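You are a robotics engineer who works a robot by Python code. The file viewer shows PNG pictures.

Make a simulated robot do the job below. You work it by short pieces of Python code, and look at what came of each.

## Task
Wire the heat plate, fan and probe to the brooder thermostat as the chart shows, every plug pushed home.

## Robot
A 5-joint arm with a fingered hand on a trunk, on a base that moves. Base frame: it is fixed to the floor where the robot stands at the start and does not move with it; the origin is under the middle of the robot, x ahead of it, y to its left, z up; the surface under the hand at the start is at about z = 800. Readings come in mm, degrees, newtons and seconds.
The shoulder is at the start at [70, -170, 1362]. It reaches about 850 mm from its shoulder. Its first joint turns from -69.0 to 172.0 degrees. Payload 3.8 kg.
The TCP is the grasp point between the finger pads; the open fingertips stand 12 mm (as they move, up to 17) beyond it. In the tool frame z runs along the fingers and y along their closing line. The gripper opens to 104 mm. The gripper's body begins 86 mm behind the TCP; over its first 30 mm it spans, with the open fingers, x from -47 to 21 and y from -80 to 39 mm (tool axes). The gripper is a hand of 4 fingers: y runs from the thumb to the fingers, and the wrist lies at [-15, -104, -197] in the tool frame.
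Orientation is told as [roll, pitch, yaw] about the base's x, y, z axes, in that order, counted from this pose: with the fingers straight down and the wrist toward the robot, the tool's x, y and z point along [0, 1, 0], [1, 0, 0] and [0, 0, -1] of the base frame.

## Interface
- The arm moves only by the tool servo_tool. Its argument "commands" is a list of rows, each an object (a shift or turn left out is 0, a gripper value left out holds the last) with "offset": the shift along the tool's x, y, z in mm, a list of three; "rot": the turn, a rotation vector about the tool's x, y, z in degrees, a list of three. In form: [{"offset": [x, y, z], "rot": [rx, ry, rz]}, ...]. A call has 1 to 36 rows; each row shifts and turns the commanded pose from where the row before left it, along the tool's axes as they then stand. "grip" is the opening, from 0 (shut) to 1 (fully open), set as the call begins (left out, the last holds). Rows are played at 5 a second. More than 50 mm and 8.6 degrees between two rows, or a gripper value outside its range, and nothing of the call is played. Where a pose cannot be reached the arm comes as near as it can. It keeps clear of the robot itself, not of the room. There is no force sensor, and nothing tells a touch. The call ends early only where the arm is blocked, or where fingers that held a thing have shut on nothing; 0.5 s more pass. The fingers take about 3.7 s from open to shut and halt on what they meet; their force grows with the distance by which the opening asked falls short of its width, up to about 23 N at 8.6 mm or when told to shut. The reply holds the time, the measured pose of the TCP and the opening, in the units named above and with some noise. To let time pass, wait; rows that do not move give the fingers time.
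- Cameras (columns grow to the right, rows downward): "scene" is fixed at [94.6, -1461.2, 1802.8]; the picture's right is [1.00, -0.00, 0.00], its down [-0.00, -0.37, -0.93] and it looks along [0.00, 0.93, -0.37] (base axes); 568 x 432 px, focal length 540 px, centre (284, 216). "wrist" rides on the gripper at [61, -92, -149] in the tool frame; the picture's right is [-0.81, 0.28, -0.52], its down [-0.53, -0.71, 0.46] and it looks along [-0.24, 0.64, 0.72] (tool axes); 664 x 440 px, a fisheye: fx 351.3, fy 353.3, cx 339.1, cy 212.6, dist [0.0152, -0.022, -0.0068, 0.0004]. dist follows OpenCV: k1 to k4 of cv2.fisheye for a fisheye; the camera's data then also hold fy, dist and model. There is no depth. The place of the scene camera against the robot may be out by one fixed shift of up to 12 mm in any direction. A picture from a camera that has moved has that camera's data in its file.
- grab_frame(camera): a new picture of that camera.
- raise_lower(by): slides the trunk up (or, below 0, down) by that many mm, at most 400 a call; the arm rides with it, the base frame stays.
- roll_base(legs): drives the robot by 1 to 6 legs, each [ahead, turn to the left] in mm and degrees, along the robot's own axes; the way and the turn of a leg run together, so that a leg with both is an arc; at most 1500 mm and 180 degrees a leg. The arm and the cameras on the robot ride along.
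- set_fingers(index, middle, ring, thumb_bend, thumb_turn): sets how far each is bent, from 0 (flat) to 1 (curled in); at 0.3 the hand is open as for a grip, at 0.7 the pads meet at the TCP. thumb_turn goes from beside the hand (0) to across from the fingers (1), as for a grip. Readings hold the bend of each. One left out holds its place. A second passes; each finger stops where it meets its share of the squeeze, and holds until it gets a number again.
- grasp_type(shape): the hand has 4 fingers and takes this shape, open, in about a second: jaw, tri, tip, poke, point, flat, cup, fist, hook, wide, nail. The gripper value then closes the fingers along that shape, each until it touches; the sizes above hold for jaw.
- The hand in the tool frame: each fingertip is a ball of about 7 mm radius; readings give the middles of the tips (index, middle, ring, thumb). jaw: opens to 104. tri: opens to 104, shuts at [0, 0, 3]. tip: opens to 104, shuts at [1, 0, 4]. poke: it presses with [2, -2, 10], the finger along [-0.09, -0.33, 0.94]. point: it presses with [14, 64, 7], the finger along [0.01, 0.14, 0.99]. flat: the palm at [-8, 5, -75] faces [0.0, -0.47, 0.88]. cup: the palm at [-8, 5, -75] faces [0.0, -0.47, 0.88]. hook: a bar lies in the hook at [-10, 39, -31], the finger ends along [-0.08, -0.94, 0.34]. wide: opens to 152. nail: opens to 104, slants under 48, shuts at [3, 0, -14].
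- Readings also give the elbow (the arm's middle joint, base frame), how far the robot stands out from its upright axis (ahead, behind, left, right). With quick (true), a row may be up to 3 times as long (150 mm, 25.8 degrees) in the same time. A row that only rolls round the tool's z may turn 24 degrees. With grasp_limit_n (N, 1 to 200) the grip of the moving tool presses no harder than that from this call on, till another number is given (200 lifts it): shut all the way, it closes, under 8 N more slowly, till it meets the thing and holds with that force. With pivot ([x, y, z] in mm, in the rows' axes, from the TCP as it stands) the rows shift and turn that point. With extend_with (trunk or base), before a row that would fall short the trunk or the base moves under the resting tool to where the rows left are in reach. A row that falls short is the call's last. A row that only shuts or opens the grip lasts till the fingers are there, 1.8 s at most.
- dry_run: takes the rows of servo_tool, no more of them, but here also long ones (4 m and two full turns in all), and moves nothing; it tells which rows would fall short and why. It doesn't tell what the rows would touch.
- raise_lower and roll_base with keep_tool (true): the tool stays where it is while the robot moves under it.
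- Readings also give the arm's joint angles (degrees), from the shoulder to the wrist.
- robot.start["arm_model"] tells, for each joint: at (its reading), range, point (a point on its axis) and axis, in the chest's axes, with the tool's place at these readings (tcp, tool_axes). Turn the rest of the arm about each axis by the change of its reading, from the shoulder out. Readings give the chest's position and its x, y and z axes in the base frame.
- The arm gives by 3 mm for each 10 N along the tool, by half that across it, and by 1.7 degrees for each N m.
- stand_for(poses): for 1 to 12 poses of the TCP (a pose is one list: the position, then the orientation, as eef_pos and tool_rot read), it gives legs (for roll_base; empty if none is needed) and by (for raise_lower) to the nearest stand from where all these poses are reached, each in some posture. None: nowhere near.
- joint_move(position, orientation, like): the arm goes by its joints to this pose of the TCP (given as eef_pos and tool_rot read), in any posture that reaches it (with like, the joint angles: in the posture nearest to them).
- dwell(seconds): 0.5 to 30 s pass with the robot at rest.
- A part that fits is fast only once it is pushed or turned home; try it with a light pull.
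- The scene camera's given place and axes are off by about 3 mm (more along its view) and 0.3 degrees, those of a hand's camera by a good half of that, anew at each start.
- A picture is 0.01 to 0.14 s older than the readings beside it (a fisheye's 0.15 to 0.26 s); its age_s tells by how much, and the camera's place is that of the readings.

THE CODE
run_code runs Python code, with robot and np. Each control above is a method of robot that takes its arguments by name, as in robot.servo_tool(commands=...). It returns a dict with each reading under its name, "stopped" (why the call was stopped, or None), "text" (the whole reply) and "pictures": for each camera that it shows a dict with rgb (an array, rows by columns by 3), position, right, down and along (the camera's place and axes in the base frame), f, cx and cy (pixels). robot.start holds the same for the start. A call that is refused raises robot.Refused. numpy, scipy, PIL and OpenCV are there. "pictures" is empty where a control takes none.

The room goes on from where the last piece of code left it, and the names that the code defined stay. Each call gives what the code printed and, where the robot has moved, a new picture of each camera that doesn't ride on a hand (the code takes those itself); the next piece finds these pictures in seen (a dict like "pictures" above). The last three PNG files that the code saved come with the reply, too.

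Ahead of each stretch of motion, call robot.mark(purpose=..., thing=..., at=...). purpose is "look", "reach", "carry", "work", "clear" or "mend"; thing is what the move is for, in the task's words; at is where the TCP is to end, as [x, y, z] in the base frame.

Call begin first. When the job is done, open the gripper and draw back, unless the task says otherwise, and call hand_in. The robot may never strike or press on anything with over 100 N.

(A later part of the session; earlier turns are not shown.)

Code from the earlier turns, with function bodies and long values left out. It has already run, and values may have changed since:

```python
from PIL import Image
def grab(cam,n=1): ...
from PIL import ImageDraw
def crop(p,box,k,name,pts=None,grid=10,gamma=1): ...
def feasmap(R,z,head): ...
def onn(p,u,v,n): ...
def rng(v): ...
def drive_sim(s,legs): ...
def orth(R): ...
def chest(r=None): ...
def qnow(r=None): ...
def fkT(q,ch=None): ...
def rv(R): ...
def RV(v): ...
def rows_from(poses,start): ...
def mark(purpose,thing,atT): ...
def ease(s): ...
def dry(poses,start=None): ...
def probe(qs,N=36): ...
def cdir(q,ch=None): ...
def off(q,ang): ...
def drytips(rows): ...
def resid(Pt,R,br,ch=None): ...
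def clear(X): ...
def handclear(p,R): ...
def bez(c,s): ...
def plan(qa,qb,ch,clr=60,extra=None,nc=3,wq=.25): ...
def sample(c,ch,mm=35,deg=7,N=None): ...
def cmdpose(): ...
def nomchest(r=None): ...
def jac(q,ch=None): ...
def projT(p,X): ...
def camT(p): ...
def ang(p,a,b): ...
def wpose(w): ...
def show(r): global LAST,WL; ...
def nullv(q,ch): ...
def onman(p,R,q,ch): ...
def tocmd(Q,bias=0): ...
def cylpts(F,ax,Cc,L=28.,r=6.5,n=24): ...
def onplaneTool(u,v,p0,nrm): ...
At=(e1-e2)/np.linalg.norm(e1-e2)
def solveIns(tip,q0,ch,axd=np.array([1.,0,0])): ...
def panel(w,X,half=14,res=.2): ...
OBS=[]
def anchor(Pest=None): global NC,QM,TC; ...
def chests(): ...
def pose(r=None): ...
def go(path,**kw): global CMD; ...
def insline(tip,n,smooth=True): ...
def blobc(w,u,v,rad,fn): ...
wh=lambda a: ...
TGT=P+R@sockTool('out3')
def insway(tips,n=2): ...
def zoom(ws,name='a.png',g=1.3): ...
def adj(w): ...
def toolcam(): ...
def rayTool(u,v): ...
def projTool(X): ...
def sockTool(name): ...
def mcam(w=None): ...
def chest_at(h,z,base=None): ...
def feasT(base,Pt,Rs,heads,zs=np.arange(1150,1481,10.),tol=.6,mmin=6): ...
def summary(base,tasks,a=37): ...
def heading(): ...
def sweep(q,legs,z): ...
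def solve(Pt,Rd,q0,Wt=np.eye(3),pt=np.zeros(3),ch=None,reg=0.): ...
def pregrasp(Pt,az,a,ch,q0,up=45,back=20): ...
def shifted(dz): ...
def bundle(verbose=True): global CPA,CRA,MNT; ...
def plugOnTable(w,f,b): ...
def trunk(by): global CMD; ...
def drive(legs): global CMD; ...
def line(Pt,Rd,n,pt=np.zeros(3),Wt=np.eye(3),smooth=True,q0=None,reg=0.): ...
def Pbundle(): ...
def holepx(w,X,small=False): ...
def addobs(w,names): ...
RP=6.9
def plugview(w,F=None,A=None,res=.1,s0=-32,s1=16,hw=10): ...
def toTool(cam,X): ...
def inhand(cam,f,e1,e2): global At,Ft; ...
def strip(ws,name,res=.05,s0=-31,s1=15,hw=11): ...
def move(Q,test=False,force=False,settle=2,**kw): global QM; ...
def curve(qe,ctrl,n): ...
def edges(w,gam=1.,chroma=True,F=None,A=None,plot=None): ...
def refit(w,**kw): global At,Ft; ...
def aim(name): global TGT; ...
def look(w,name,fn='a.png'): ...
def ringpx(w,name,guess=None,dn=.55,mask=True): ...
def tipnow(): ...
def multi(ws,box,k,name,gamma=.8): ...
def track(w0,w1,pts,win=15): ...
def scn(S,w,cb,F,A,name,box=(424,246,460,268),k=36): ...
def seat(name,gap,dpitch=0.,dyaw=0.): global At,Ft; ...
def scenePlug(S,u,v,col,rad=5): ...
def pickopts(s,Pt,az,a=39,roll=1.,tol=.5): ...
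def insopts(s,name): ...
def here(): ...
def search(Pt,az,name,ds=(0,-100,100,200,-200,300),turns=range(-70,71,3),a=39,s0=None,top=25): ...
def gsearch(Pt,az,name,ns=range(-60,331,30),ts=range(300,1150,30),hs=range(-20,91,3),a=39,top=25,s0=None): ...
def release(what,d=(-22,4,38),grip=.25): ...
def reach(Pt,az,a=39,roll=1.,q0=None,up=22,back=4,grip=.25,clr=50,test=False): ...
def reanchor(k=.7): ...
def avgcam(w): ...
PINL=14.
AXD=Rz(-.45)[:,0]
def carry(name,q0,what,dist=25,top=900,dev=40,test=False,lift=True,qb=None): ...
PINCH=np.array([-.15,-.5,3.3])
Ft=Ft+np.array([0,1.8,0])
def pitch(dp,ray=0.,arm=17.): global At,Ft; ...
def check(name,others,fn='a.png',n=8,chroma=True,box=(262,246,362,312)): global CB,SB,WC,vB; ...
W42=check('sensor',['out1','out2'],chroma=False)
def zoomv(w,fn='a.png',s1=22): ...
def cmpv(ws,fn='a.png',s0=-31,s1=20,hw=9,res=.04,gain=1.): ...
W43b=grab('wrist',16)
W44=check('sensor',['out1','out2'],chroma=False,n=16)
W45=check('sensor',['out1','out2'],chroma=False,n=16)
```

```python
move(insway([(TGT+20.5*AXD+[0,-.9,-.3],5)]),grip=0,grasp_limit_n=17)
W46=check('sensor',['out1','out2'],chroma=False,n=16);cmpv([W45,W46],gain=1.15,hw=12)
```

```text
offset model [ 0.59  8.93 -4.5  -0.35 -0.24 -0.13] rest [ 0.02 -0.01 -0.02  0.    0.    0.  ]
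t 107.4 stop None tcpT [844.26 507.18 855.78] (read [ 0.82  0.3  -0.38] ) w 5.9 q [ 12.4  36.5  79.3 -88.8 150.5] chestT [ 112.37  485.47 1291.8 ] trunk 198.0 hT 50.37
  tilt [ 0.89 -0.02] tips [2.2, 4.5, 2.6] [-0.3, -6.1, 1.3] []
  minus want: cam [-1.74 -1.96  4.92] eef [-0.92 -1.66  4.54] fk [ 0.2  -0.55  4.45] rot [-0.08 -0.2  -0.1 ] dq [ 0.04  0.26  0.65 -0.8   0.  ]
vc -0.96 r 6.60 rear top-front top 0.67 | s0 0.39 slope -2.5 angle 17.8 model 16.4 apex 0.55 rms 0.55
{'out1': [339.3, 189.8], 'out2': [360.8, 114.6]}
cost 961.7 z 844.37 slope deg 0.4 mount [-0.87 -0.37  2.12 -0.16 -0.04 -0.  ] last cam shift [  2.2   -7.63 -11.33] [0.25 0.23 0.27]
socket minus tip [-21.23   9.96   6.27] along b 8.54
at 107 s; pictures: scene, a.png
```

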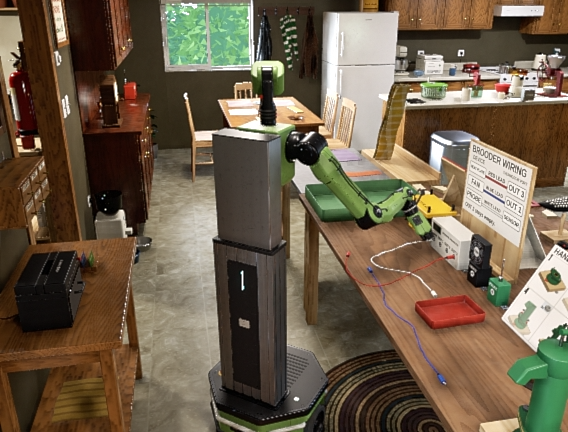

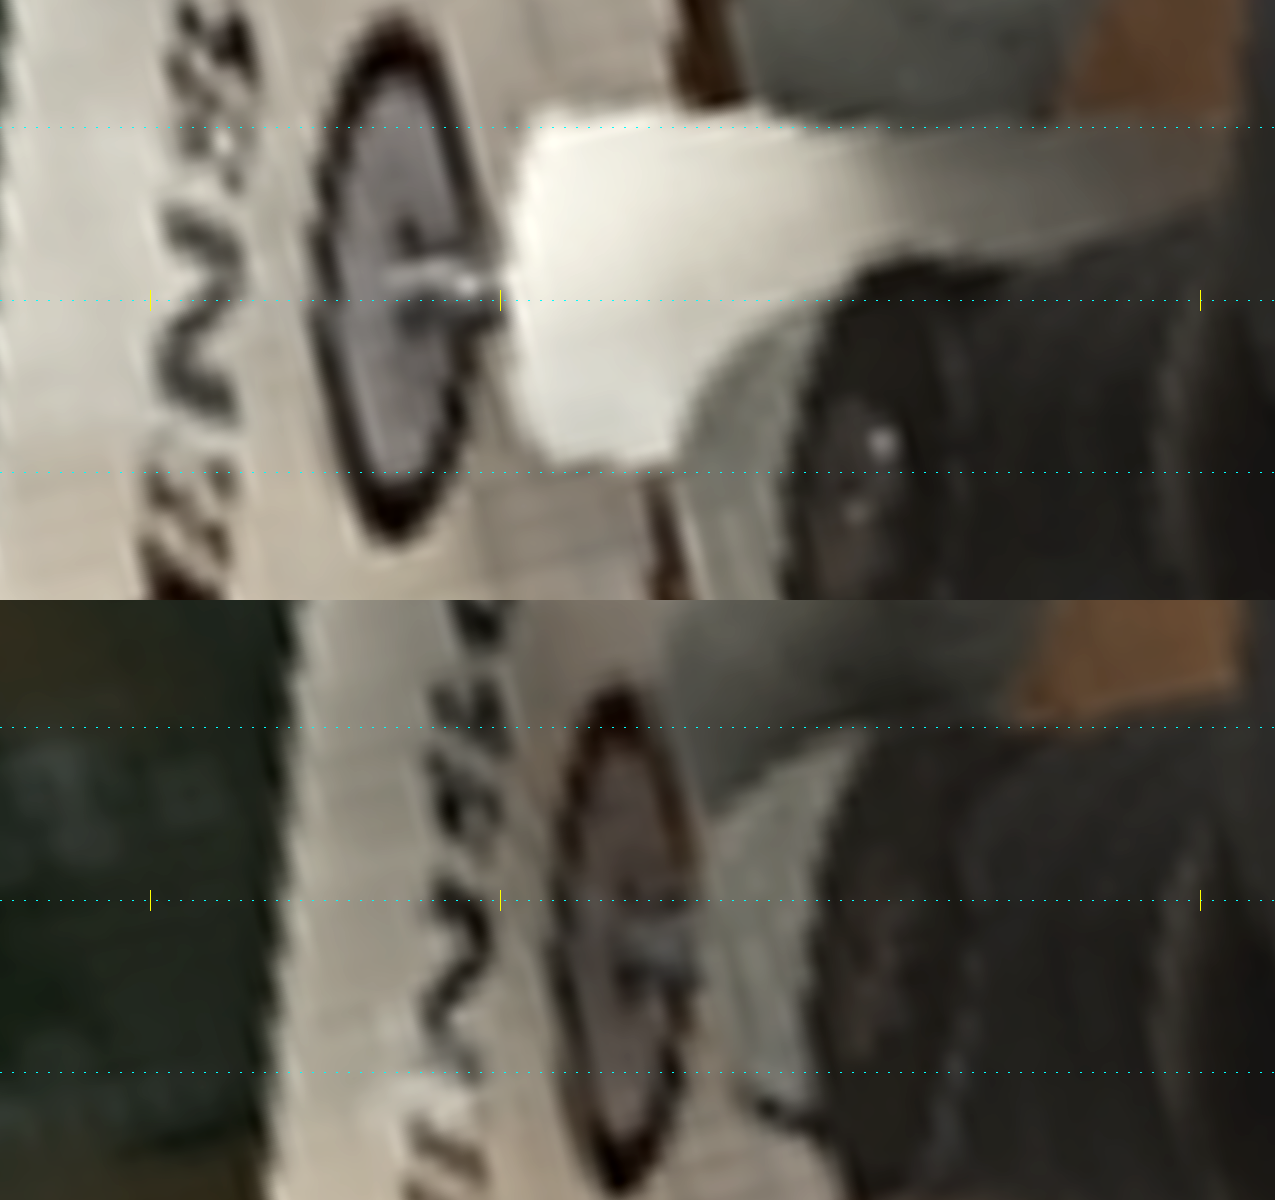

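```python
OBS.pop();SB,CB,vB=bundle(False)
crop(W46,(250,200,520,380),5,'a.png',gamma=.7)
print(LAST['text'])
```

```text
cost 81.4 z 843.78 slope deg 0.45 mount [-1.08  0.29  1.38 -0.17  0.02  0.02] last cam shift [0.64 0.07 0.61] [0.27 0.25 0.29]
t: 107.4
eef_pos: [728.1, 664.5, 855.4]
tool_rot: [35.9, 19.1, -78.7]
gripper_width: 5.9
shape: tip
bend: [0.71, 1.0, 1.0, 0.68, 1.0]
fingertips: [[2.2, 4.5, 2.6], [-8.1, -2.0, -58.5], [-24.8, -5.7, -65.1], [-0.3, -6.1, 1.3]]
joint angles: [12.4, 36.5, 0.0, 79.3, 0.0, -88.8, 150.5]
elbow: [425.3, 476.6, 1028.8]
joints allow a turn about the tool's z of: [0.0, 0.0]
trunk travel left (down, up): [-742.0, 198.0]
robot x, y, heading: [23.4, 517.4, 61.7]
stands out: [486.0, 275.0, 309.0, 570.0]
chest position: [14.2, 498.1, 1291.8]
chest axes: [[0.473, 0.881, 0.0155], [-0.8811, 0.473, -0.0004], [-0.0077, -0.0134, 0.9999]]
at 107 s; pictures: a.png
```

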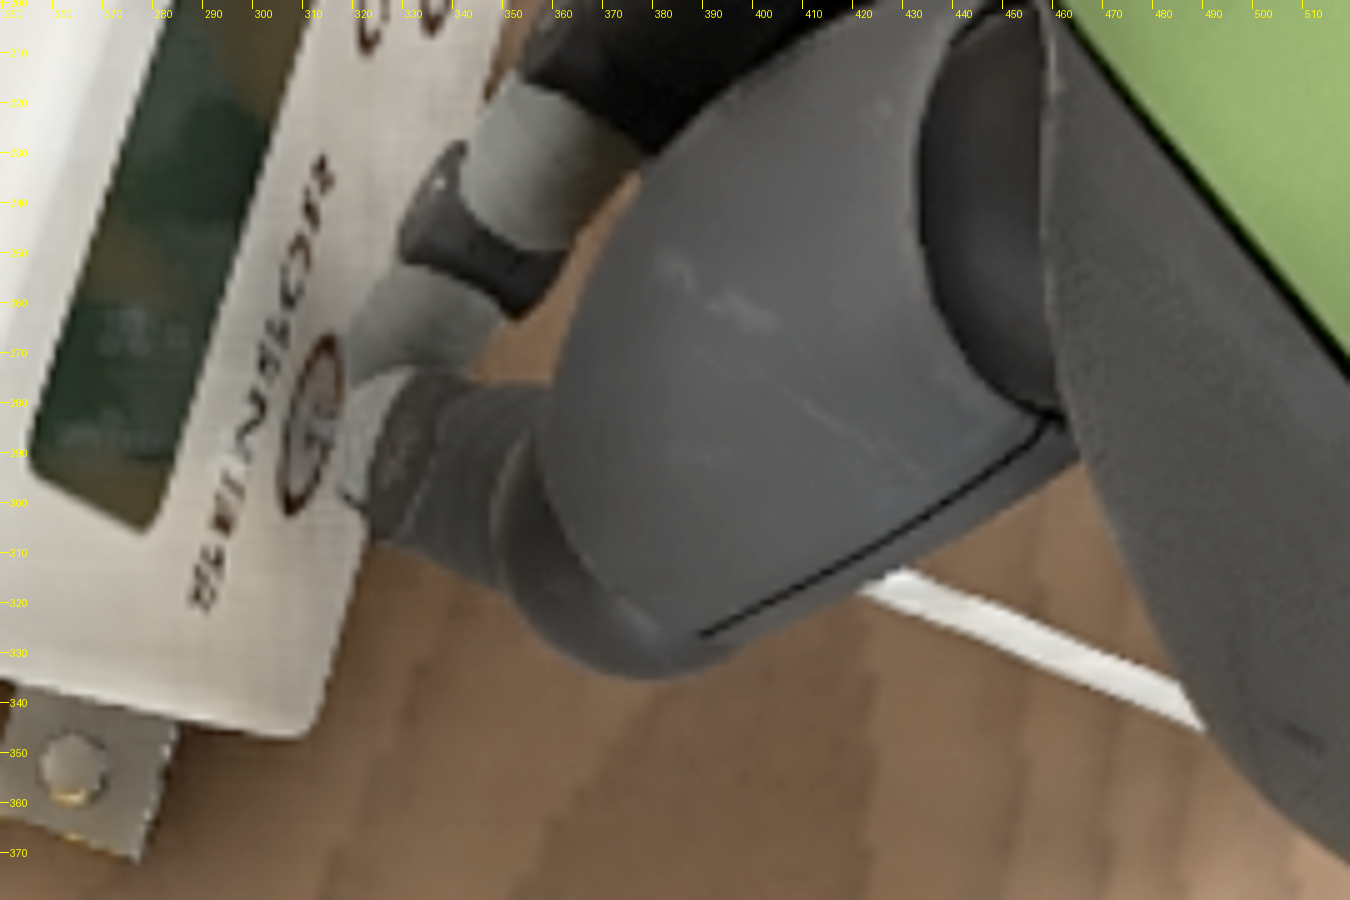

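```python
H=TGT+[0,-.5,-.3];print(H,SB['sensor'])
F46,A46=Ft.copy(),At.copy()
Ft=PINCH+np.array([0,-.7,0])+17*At   # plug's axis through the middle of the pinch
mark('mend','white plug in SENSOR port',H-23*AXD+[0,0,3])
q1=solveIns(H+(PINL-6)*AXD+[5,0,3],QM,TC,AXD)[0];q2=solveIns(H+(PINL-6)*AXD,q1,TC,AXD)[0]
move([QM,QM,QM,q1,q2],grip=.23,grasp_limit_n=13)
W47=grab('wrist',16);cmpv([W45,W47],gain=1.15,hw=14)
crop(W47,(250,200,520,380),4,'b.png',gamma=.8)
```

```text
[858.7  512.27 844.58] [858.02 512.28 843.78]
  offset model [ 0.96  9.12 -4.58 -0.37 -0.24 -0.13] rest [ 0.02 -0.01 -0.02  0.    0.    0.  ]
t 109.7 stop None tcpT [833.21 509.91 845.41] (read [-1.03  0.37  0.49] ) w 25.3 q [ 10.2  35.9  81.4 -88.7 151.8] chestT [ 114.12  487.05 1292.  ] trunk 198.0 hT 50.4
  tilt [ 0.78 -0.01] tips [0.2, 18.6, 3.9] [0.2, -19.6, 3.2] []
  minus want: cam [-0.7  -0.48 -1.38] eef [-1.73 -0.11 -0.89] fk [-0.32 -0.14 -0.12] rot [-0.02 -0.07  0.13] dq [-0.18  0.04  0.17  0.11 -0.05]
at 110 s; pictures: scene, a.png, b.png
```

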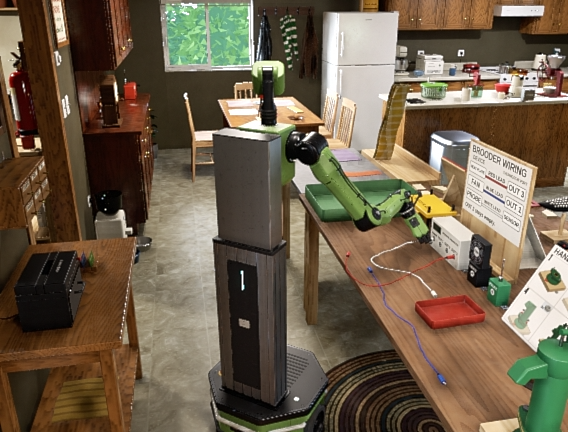

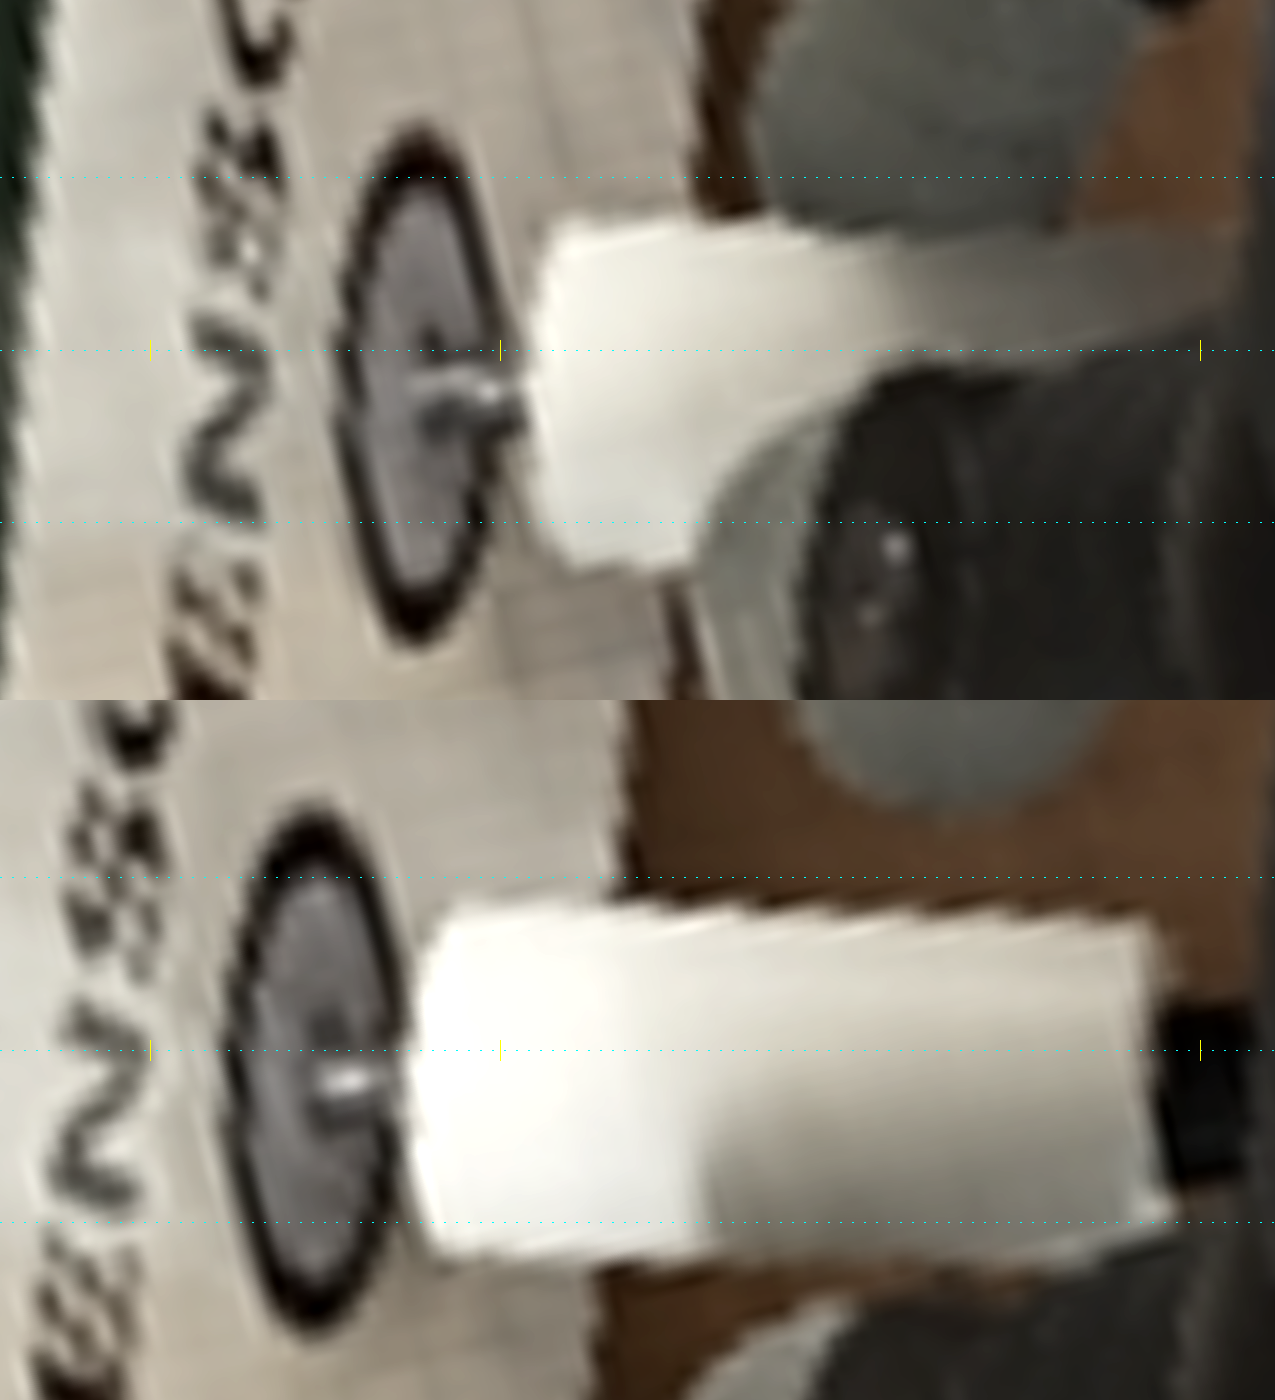

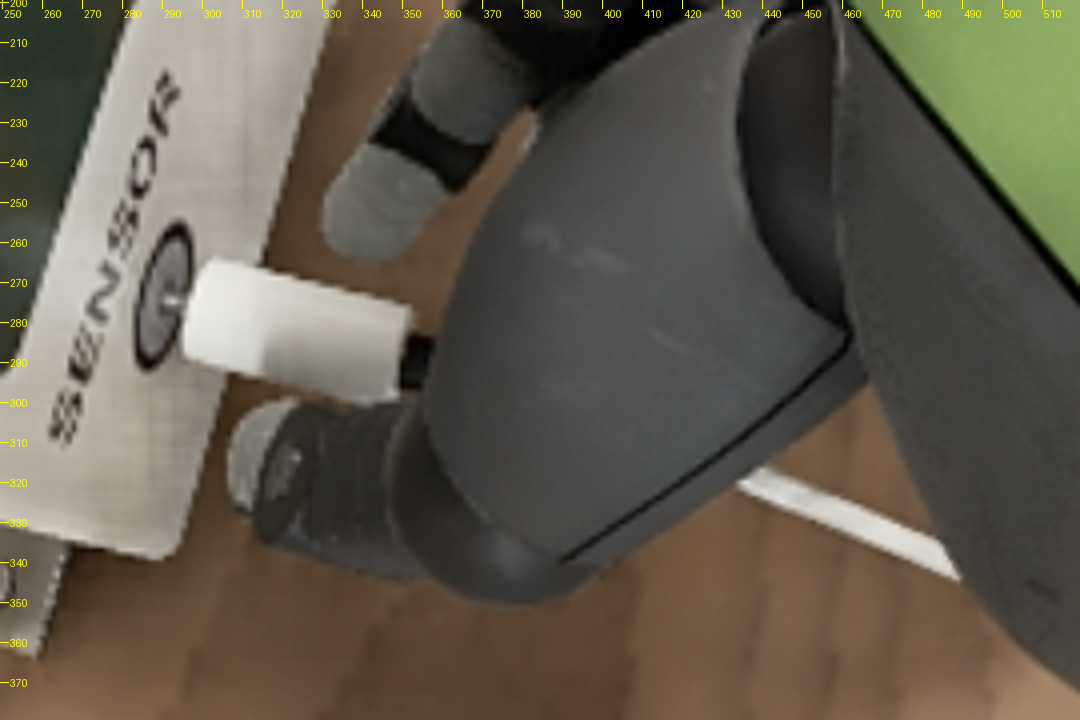

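```python
H2=H+[0,1.0,0]
q2=solveIns(H2+(PINL-5)*AXD,QM,TC,AXD)[0]
move([q2]*5,grip=0,grasp_limit_n=16,settle=0)
W48=grab('wrist',16);cmpv([W47,W48],gain=1.15,hw=14)
```

```text
offset model [ 0.4   8.74 -4.48 -0.35 -0.24 -0.12] rest [ 0.02 -0.01 -0.02  0.    0.    0.  ]
t 111.1 stop None tcpT [831.64 510.34 845.7 ] (read [ 1.15 -0.08 -0.  ] ) w 10.7 q [ 10.4  35.7  81.1 -88.8 151.8] chestT [ 112.41  484.64 1292.3 ] trunk 198.0 hT 50.39
  tilt [ 0.81 -0.01] tips [5.1, 10.6, 3.9] [1.6, -11.3, 2.1] []
  minus want: cam [-3.27 -1.04 -1.09] eef [-2.12 -1.12 -1.09] fk [-1.95 -0.43 -1.53] rot [-0.1   0.21  0.03] dq [-0.23 -0.09  0.16 -0.15  0.03]
at 111 s; pictures: scene, a.png
```

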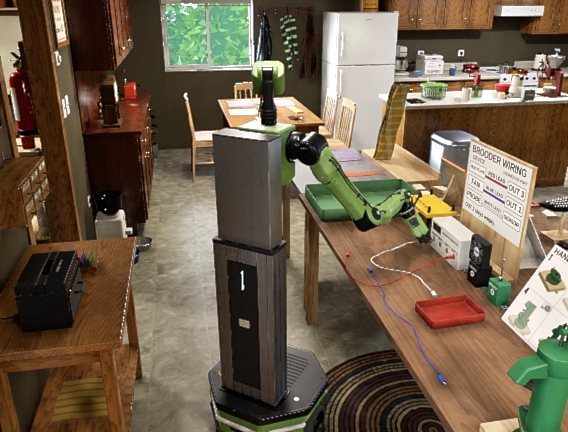

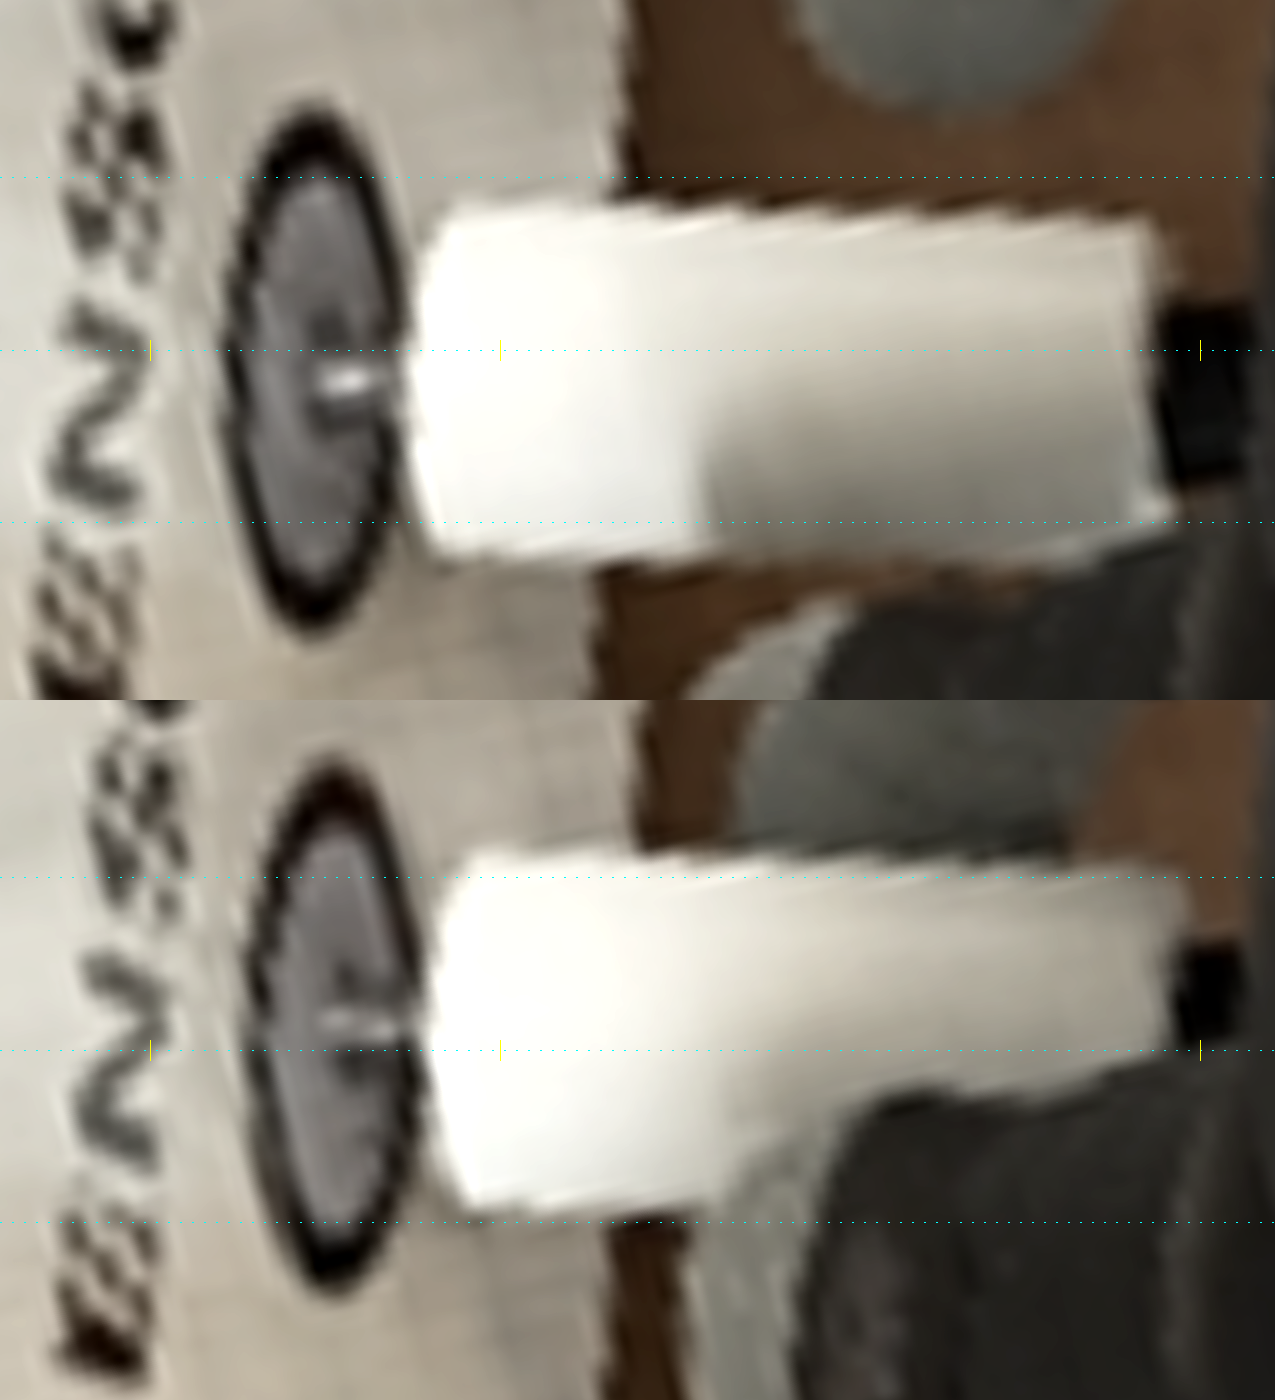

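```python
H2=H+[0,.4,-.7]
mark('work','push white plug home in SENSOR port',H-17*AXD+[0,0,2])
move(insway([(H2+(PINL+2)*AXD,4)]))
W49=grab('wrist',16);cmpv([W48,W49],gain=1.15,hw=14)
```

```text
offset model [ 0.43  8.76 -4.48 -0.35 -0.24 -0.12] rest [ 0.02 -0.01 -0.02  0.    0.    0.  ]
t 112.4 stop None tcpT [835.43 510.71 846.28] (read [2.75 1.01 0.02] ) w 10.1 q [ 11.2  35.7  79.7 -88.  151.3] chestT [ 111.43  484.84 1291.3 ] trunk 198.0 hT 50.4
  tilt [ 0.85 -0.07] tips [1.0, 11.0, 3.9] [-1.6, -11.4, 1.9] []
  minus want: cam [-6.48 -0.01  0.2 ] eef [-3.72  1.    0.21] fk [-4.04  0.38 -1.54] rot [-0.06  0.18  0.04] dq [-0.5  -0.16  0.69 -0.42  0.15]
at 112 s; pictures: scene, a.png
```

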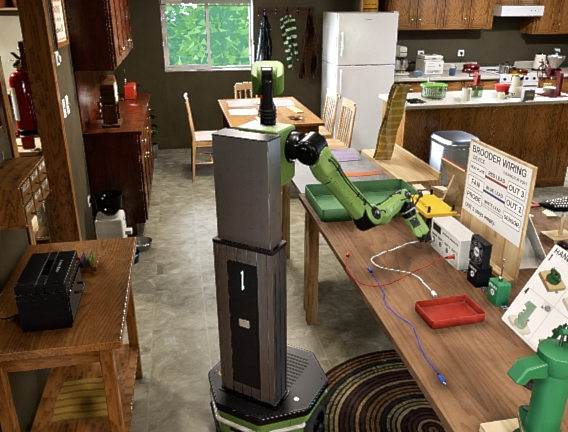

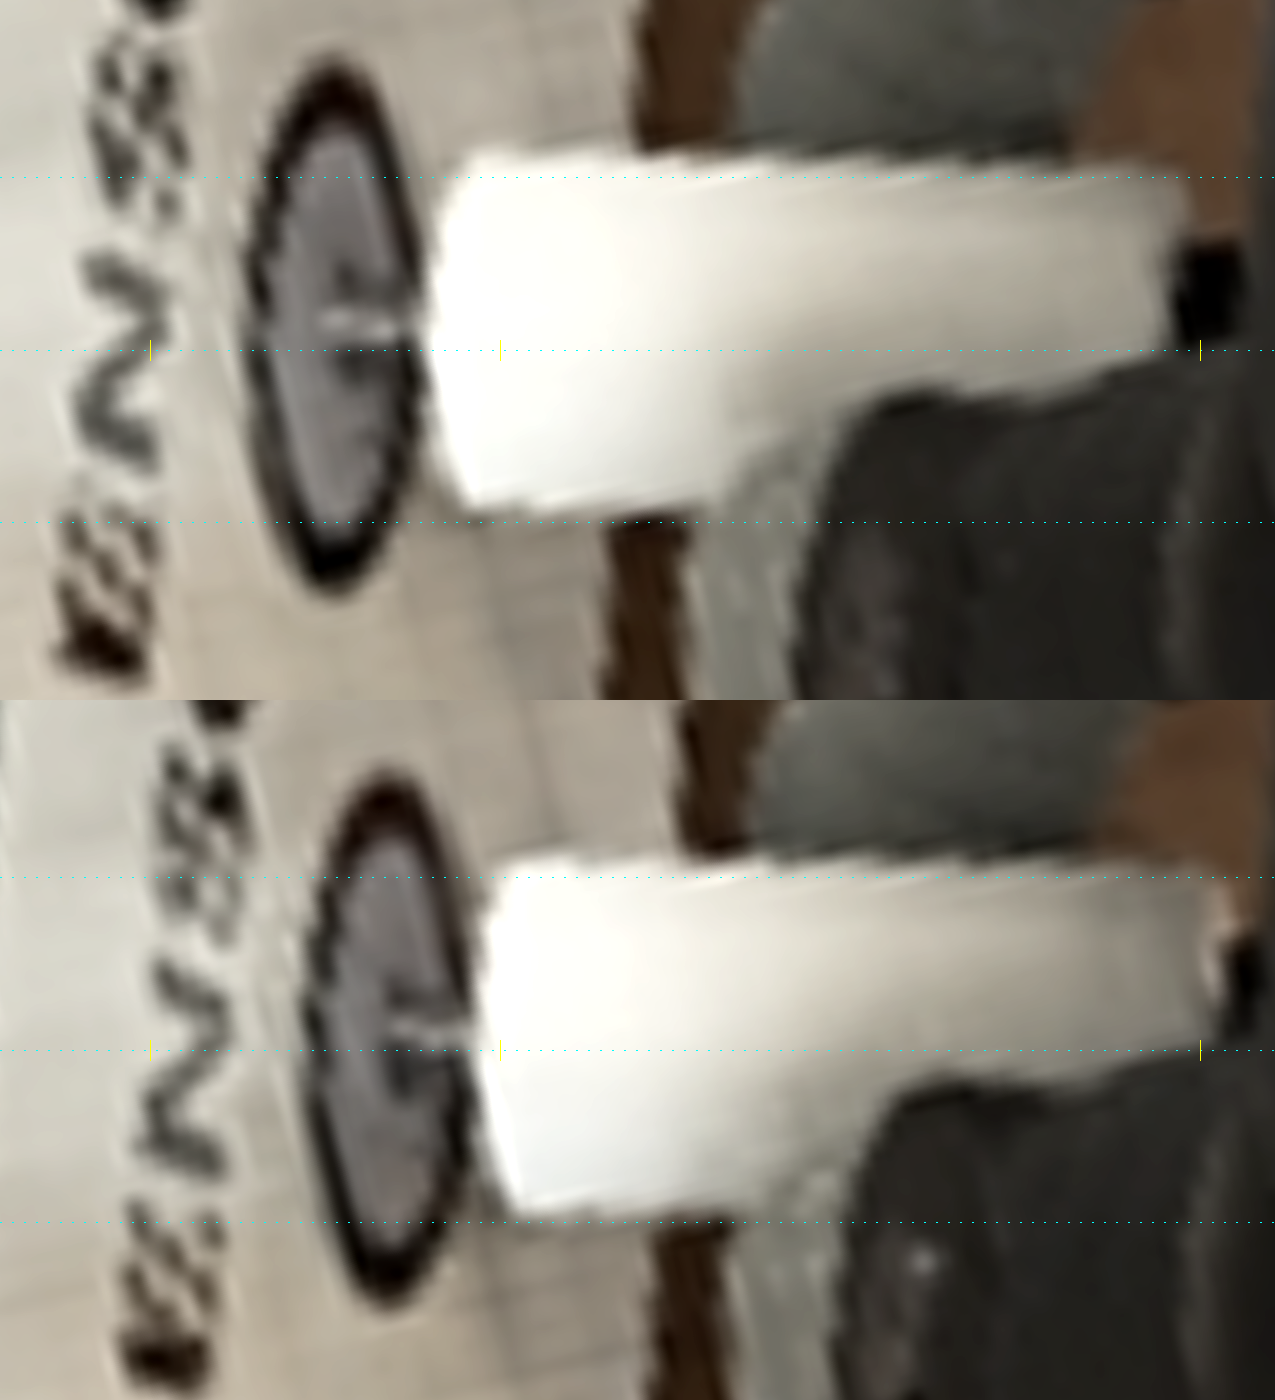

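```python
move(insway([(H2+(PINL+6)*AXD,3)]),grip=0,grasp_limit_n=20)
W50=grab('wrist',16);cmpv([W49,W50],gain=1.15,hw=14)
```

```text
offset model [ 0.71  8.9  -4.56 -0.36 -0.24 -0.13] rest [ 0.02 -0.01 -0.02  0.    0.    0.  ]
t 113.6 stop None tcpT [836.28 511.37 846.32] (read [2.14 0.51 0.68] ) w 9.3 q [ 11.8  35.6  78.9 -87.8 150.8] chestT [ 109.94  485.04 1291.2 ] trunk 198.0 hT 50.4
  tilt [ 0.89 -0.13] tips [1.0, 11.0, 3.9] [-1.0, -11.1, 2.2] []
  minus want: cam [-9.62  0.68  0.24] eef [-7.49  1.19  0.91] fk [-5.88  1.36 -1.85] rot [-0.18  0.36  0.02] dq [-0.56 -0.3   0.97 -0.78  0.02]
at 114 s; pictures: scene, a.png
```

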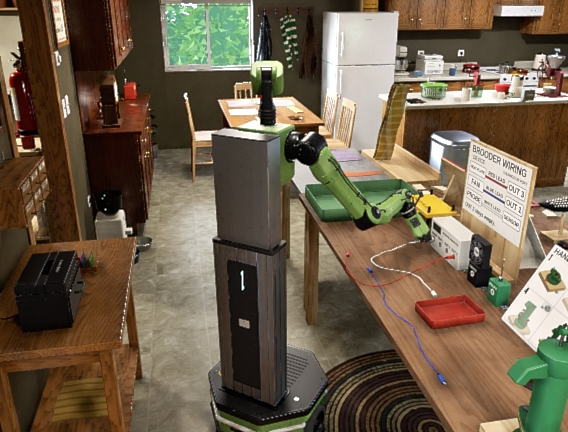

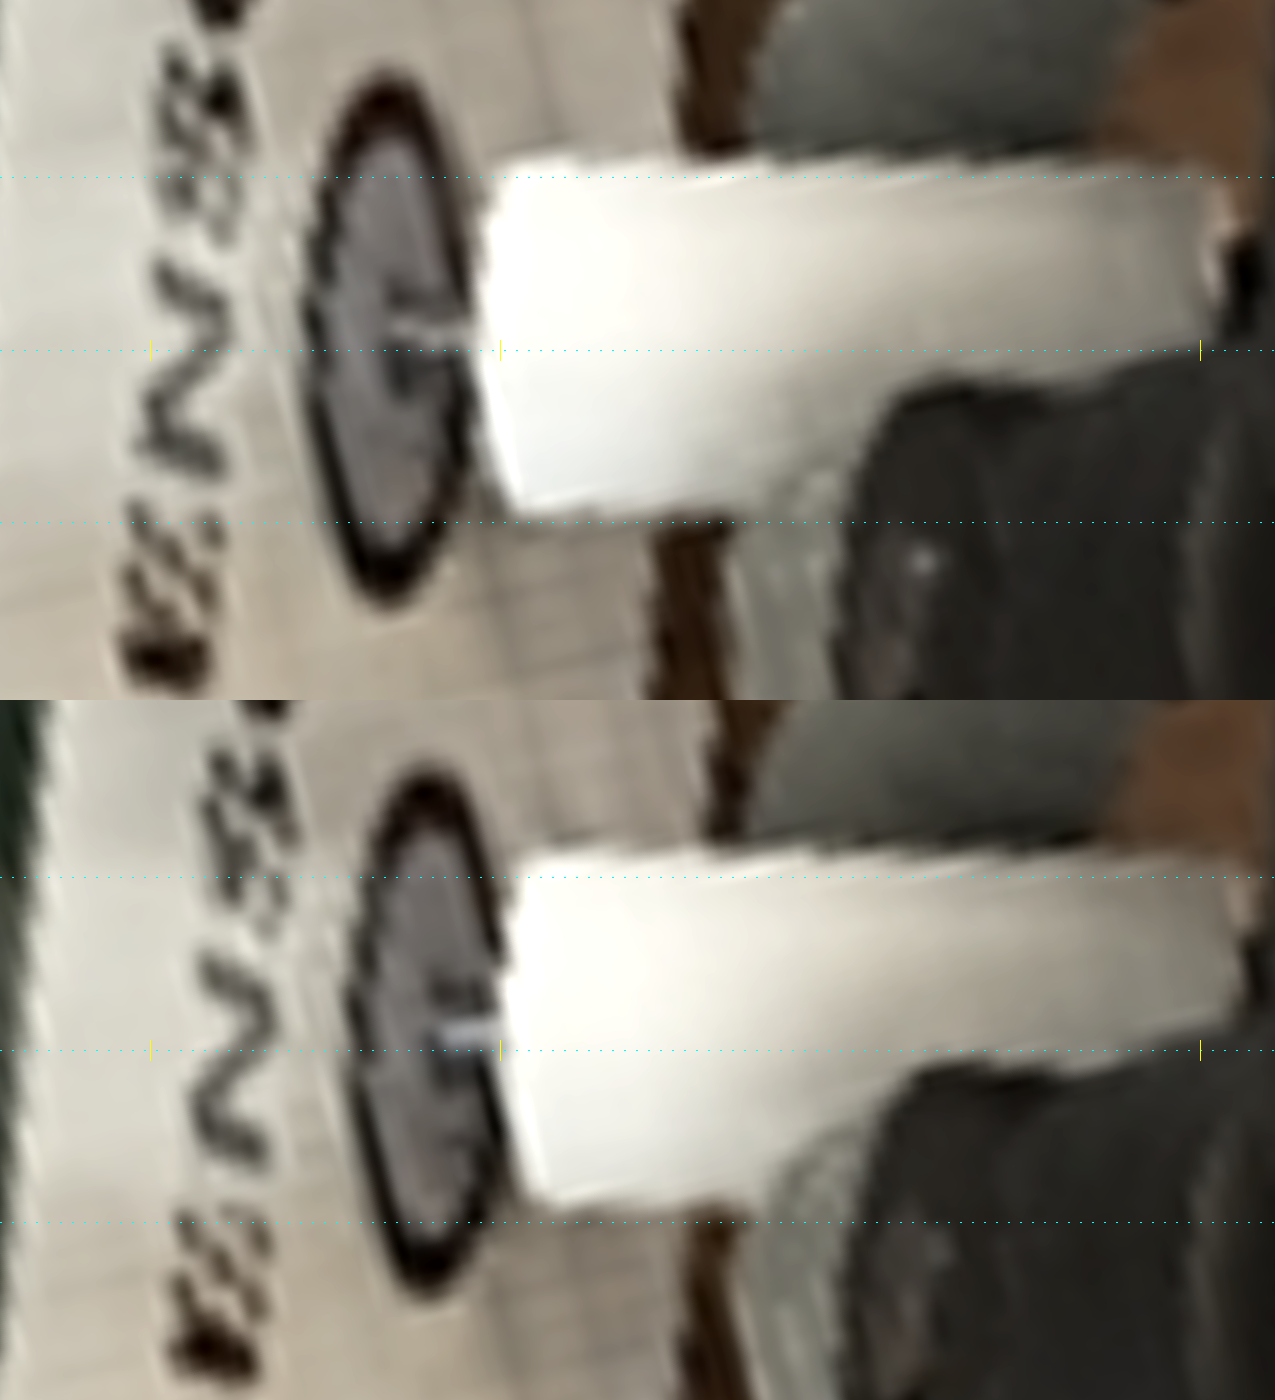

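```python
def jac(q,pt=PINCH):
    J=[]
    for i in range(5):
        d=np.zeros(5);d[i]=.01;p1,R1=fkT(q+d,TC);p0,R0=fkT(q-d,TC);J.append((p1+R1@pt-p0-R0@pt)/np.radians(.02)/1000)
    return np.array(J)
J=jac(QM);print(J.round(3))
qs=[];ts=[]
for i in range(12):
    r=robot.grab_frame(camera='wrist')
    if 'joint angles' in r: qs.append(r['joint angles'])
print(np.mean(qs,0) if qs else r.keys(),QM)
print(robot.start['arm_model'])
cam=CB[-1];print(wpose(W47)[0],wpose(W48)[0],wpose(W49)[0],wpose(W50)[0])
for w in (W47,W48,W49,W50):
    edges(w,chroma=False,F=Ft+At*{id(W47):1.7,id(W48):.8,id(W49):-1,id(W50):-2}[id(w)]+plugview(w)[3]*(1.3 if w is W47 else -.7))
```

```text
[[ 0.29  0.35  0.42]
 [ 0.36 -0.41  0.37]
 [ 0.04  0.3   0.29]
 [ 0.14  0.17  0.06]
 [ 0.03 -0.02  0.02]]
dict_keys(['stopped', 'text', 'taken', 'pictures']) [ 12.36  35.9   77.93 -87.02 150.78]
{'at': [-52.99, 133.13, 0.0, 113.54, 0.0, -23.53, 133.13], 'range': [[-66.0, 170.0], [-23.0, 147.0], [0.0, 0.0], [2.0, 144.0], [0.0, 0.0], [-115.0, 115.0], [-172.0, 172.0]], 'point': [[69.9, -100.1, 0.1], [69.9, -169.3, 0.1], [125.5, -243.6, 42.0], [273.1, -417.0, 116.2], [325.4, -410.4, 36.7], [389.7, -354.3, -136.1], [422.8, -354.3, -180.1]], 'axis': [[0.0, -1.0, 0.0002], [-0.602, 0.0002, 0.7985], [0.0, 0.0, 0.0], [0.5827, 0.6838, 0.4392], [0.0, 0.0, 0.0], [0.5827, 0.6838, 0.4392], [0.6019, -0.0001, -0.7986]], 'slides': [False, False, False, False, False, False, False], 'tcp': [494.2, -339.3, -333.4], 'tool_axes': [[-0.0001, 1.0, -0.0002], [1.0, 0.0001, 0.0001], [0.0001, -0.0002, -1.0]]}
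[833.21 509.91 845.41] [831.64 510.34 845.7 ] [835.43 510.71 846.28] [836.28 511.37 846.32]
vc 0.00 r 7.01 rear top-front top 0.56 | s0 1.32 slope 0.8 angle 5.7 model 17.1 apex -0.03 rms 0.09
vc 0.03 r 7.12 rear top-front top 0.35 | s0 1.69 slope -0.2 angle 3.5 model 16.9 apex 0.11 rms 0.07
vc 0.12 r 6.99 rear top-front top 0.24 | s0 1.10 slope -0.6 angle 7.1 model 16.4 apex 0.01 rms 0.08
vc -0.16 r 6.96 rear top-front top 0.09 | s0 0.54 slope -0.9 angle 12.2 model 16.1 apex 0.09 rms 0.13
at 114 s; pictures: none, as the robot has not moved
```

```python
move(insway([(H2+(PINL+9.5)*AXD+[0,-.7,0],3)]),grip=0,grasp_limit_n=200)
W51=grab('wrist',16);cmpv([W50,W51],gain=1.15,hw=14)
```

```text
Traceback (most recent call last):
  File "code24", line 9, in tocmd
    e0,u0,d0=kf(qc);rest=np.r_[CMD[0]-P,rv(CMD[1]@R.T)]-e0
             ~~^^^^
  File "code24", line 6, in kf
    p,Rr=fkT(q,tc);pn,Rn=fkT(q,nc);u=nullv(q,tc)
                                     ~~~~~^^^^^^
  File "code23", line 21, in nullv
    u=np.linalg.svd(jac(np.array(q,float),ch))[0][:,-1];return u/np.linalg.norm(u[3:])
                    ~~~^^^^^^^^^^^^^^^^^^^^^^
  File "code107", line 4, in jac
    d=np.zeros(5);d[i]=.01;p1,R1=fkT(q+d,TC);p0,R0=fkT(q-d,TC);J.append((p1+R1@pt-p0-R0@pt)/np.radians(.02)/1000)
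                                                                            ~~^~~
ValueError: setting an array element with a sequence. The requested array has an inhomogeneous shape after 2 dimensions. The detected shape was (2, 3) + inhomogeneous part.
at 114 s; pictures: none, as the robot has not moved
```

```python
import linecache
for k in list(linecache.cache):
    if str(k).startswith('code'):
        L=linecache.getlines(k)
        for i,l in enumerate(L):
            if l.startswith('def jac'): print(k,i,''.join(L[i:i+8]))
import re
names={}
for k in list(linecache.cache):
    if str(k).startswith('code'):
        for l in linecache.getlines(k):
            m=re.match(r'def (\w+)',l)
            if m: names.setdefault(m.group(1),[]).append(k[4:])
print(names)
```

```text
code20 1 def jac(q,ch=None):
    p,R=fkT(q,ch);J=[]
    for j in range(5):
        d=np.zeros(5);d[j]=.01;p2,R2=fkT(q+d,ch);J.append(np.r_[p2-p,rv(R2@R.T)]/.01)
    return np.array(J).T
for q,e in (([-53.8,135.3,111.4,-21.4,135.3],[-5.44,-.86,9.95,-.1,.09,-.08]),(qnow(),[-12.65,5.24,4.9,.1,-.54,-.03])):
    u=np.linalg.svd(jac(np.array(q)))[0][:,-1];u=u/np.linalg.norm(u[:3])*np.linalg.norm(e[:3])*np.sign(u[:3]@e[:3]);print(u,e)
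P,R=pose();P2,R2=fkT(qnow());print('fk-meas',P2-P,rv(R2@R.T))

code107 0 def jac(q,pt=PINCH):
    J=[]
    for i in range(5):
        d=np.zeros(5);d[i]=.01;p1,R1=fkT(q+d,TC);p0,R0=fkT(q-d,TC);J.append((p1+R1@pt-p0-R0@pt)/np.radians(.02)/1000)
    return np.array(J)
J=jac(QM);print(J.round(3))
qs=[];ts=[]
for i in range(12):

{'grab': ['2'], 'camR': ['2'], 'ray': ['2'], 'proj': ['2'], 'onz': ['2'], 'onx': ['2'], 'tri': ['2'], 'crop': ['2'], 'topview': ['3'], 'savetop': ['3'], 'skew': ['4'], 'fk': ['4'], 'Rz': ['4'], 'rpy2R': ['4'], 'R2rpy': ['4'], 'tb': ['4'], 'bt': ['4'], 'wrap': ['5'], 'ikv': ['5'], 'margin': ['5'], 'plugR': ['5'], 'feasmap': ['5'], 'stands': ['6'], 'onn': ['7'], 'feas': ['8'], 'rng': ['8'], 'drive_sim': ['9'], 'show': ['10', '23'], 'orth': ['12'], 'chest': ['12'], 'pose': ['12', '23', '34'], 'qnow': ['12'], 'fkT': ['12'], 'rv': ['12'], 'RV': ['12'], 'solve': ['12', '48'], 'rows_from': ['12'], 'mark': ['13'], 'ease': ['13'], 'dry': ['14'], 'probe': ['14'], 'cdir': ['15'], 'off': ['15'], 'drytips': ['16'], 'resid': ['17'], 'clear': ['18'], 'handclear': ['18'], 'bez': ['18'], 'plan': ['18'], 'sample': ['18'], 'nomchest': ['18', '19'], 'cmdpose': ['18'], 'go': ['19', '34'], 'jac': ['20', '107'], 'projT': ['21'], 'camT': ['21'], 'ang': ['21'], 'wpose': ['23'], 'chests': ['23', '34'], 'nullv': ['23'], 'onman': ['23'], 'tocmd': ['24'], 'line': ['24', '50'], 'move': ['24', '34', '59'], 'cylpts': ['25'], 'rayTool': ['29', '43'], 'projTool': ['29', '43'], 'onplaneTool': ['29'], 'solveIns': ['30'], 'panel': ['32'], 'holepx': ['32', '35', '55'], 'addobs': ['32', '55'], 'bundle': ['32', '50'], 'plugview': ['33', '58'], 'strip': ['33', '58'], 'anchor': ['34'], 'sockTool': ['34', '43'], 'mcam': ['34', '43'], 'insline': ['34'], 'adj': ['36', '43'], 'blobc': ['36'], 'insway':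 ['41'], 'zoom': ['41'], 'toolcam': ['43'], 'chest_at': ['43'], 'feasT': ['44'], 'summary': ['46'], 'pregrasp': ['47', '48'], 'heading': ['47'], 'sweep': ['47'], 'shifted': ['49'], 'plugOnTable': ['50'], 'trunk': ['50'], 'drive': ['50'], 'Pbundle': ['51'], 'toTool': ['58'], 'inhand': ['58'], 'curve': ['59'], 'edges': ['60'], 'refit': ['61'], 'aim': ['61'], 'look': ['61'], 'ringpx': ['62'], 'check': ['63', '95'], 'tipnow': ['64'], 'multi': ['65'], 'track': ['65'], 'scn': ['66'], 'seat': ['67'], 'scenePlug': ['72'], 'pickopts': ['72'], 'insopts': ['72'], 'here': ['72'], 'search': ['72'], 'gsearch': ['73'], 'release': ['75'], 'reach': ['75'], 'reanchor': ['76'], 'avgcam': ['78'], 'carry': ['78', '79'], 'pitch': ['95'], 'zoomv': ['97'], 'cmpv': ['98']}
at 114 s; pictures: none, as the robot has not moved
```

```python
def jac(q,ch=None):
    p,R=fkT(q,ch);J=[]
    for j in range(5):
        d=np.zeros(5);d[j]=.01;p2,R2=fkT(q+d,ch);J.append(np.r_[p2-p,rv(R2@R.T)]/.01)
    return np.array(J).T
move(insway([(H2+(PINL+9.5)*AXD+[0,-.7,0],3)]),grip=0,grasp_limit_n=200)
W51=grab('wrist',16);cmpv([W50,W51],gain=1.15,hw=14)
```

```text
offset model [ 0.88  8.99 -4.59 -0.36 -0.24 -0.13] rest [ 0.02 -0.01 -0.02  0.    0.    0.  ]
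t 114.7 stop None tcpT [841.33 510.93 846.09] (read [-0.18  1.82  0.61] ) w 8.9 q [ 12.3  35.7  78.  -87.2 150.5] chestT [ 110.02  485.43 1291.2 ] trunk 198.0 hT 50.41
  tilt [ 0.88 -0.13] tips [1.0, 11.0, 3.9] [-1.0, -11.1, 2.2] []
  minus want: cam [-8.08  0.97 -0.  ] eef [-8.26  2.79  0.61] fk [-5.53  1.63 -1.67] rot [-0.1   0.22  0.13] dq [-0.59 -0.28  1.   -0.66  0.05]
at 115 s; pictures: scene, a.png
```

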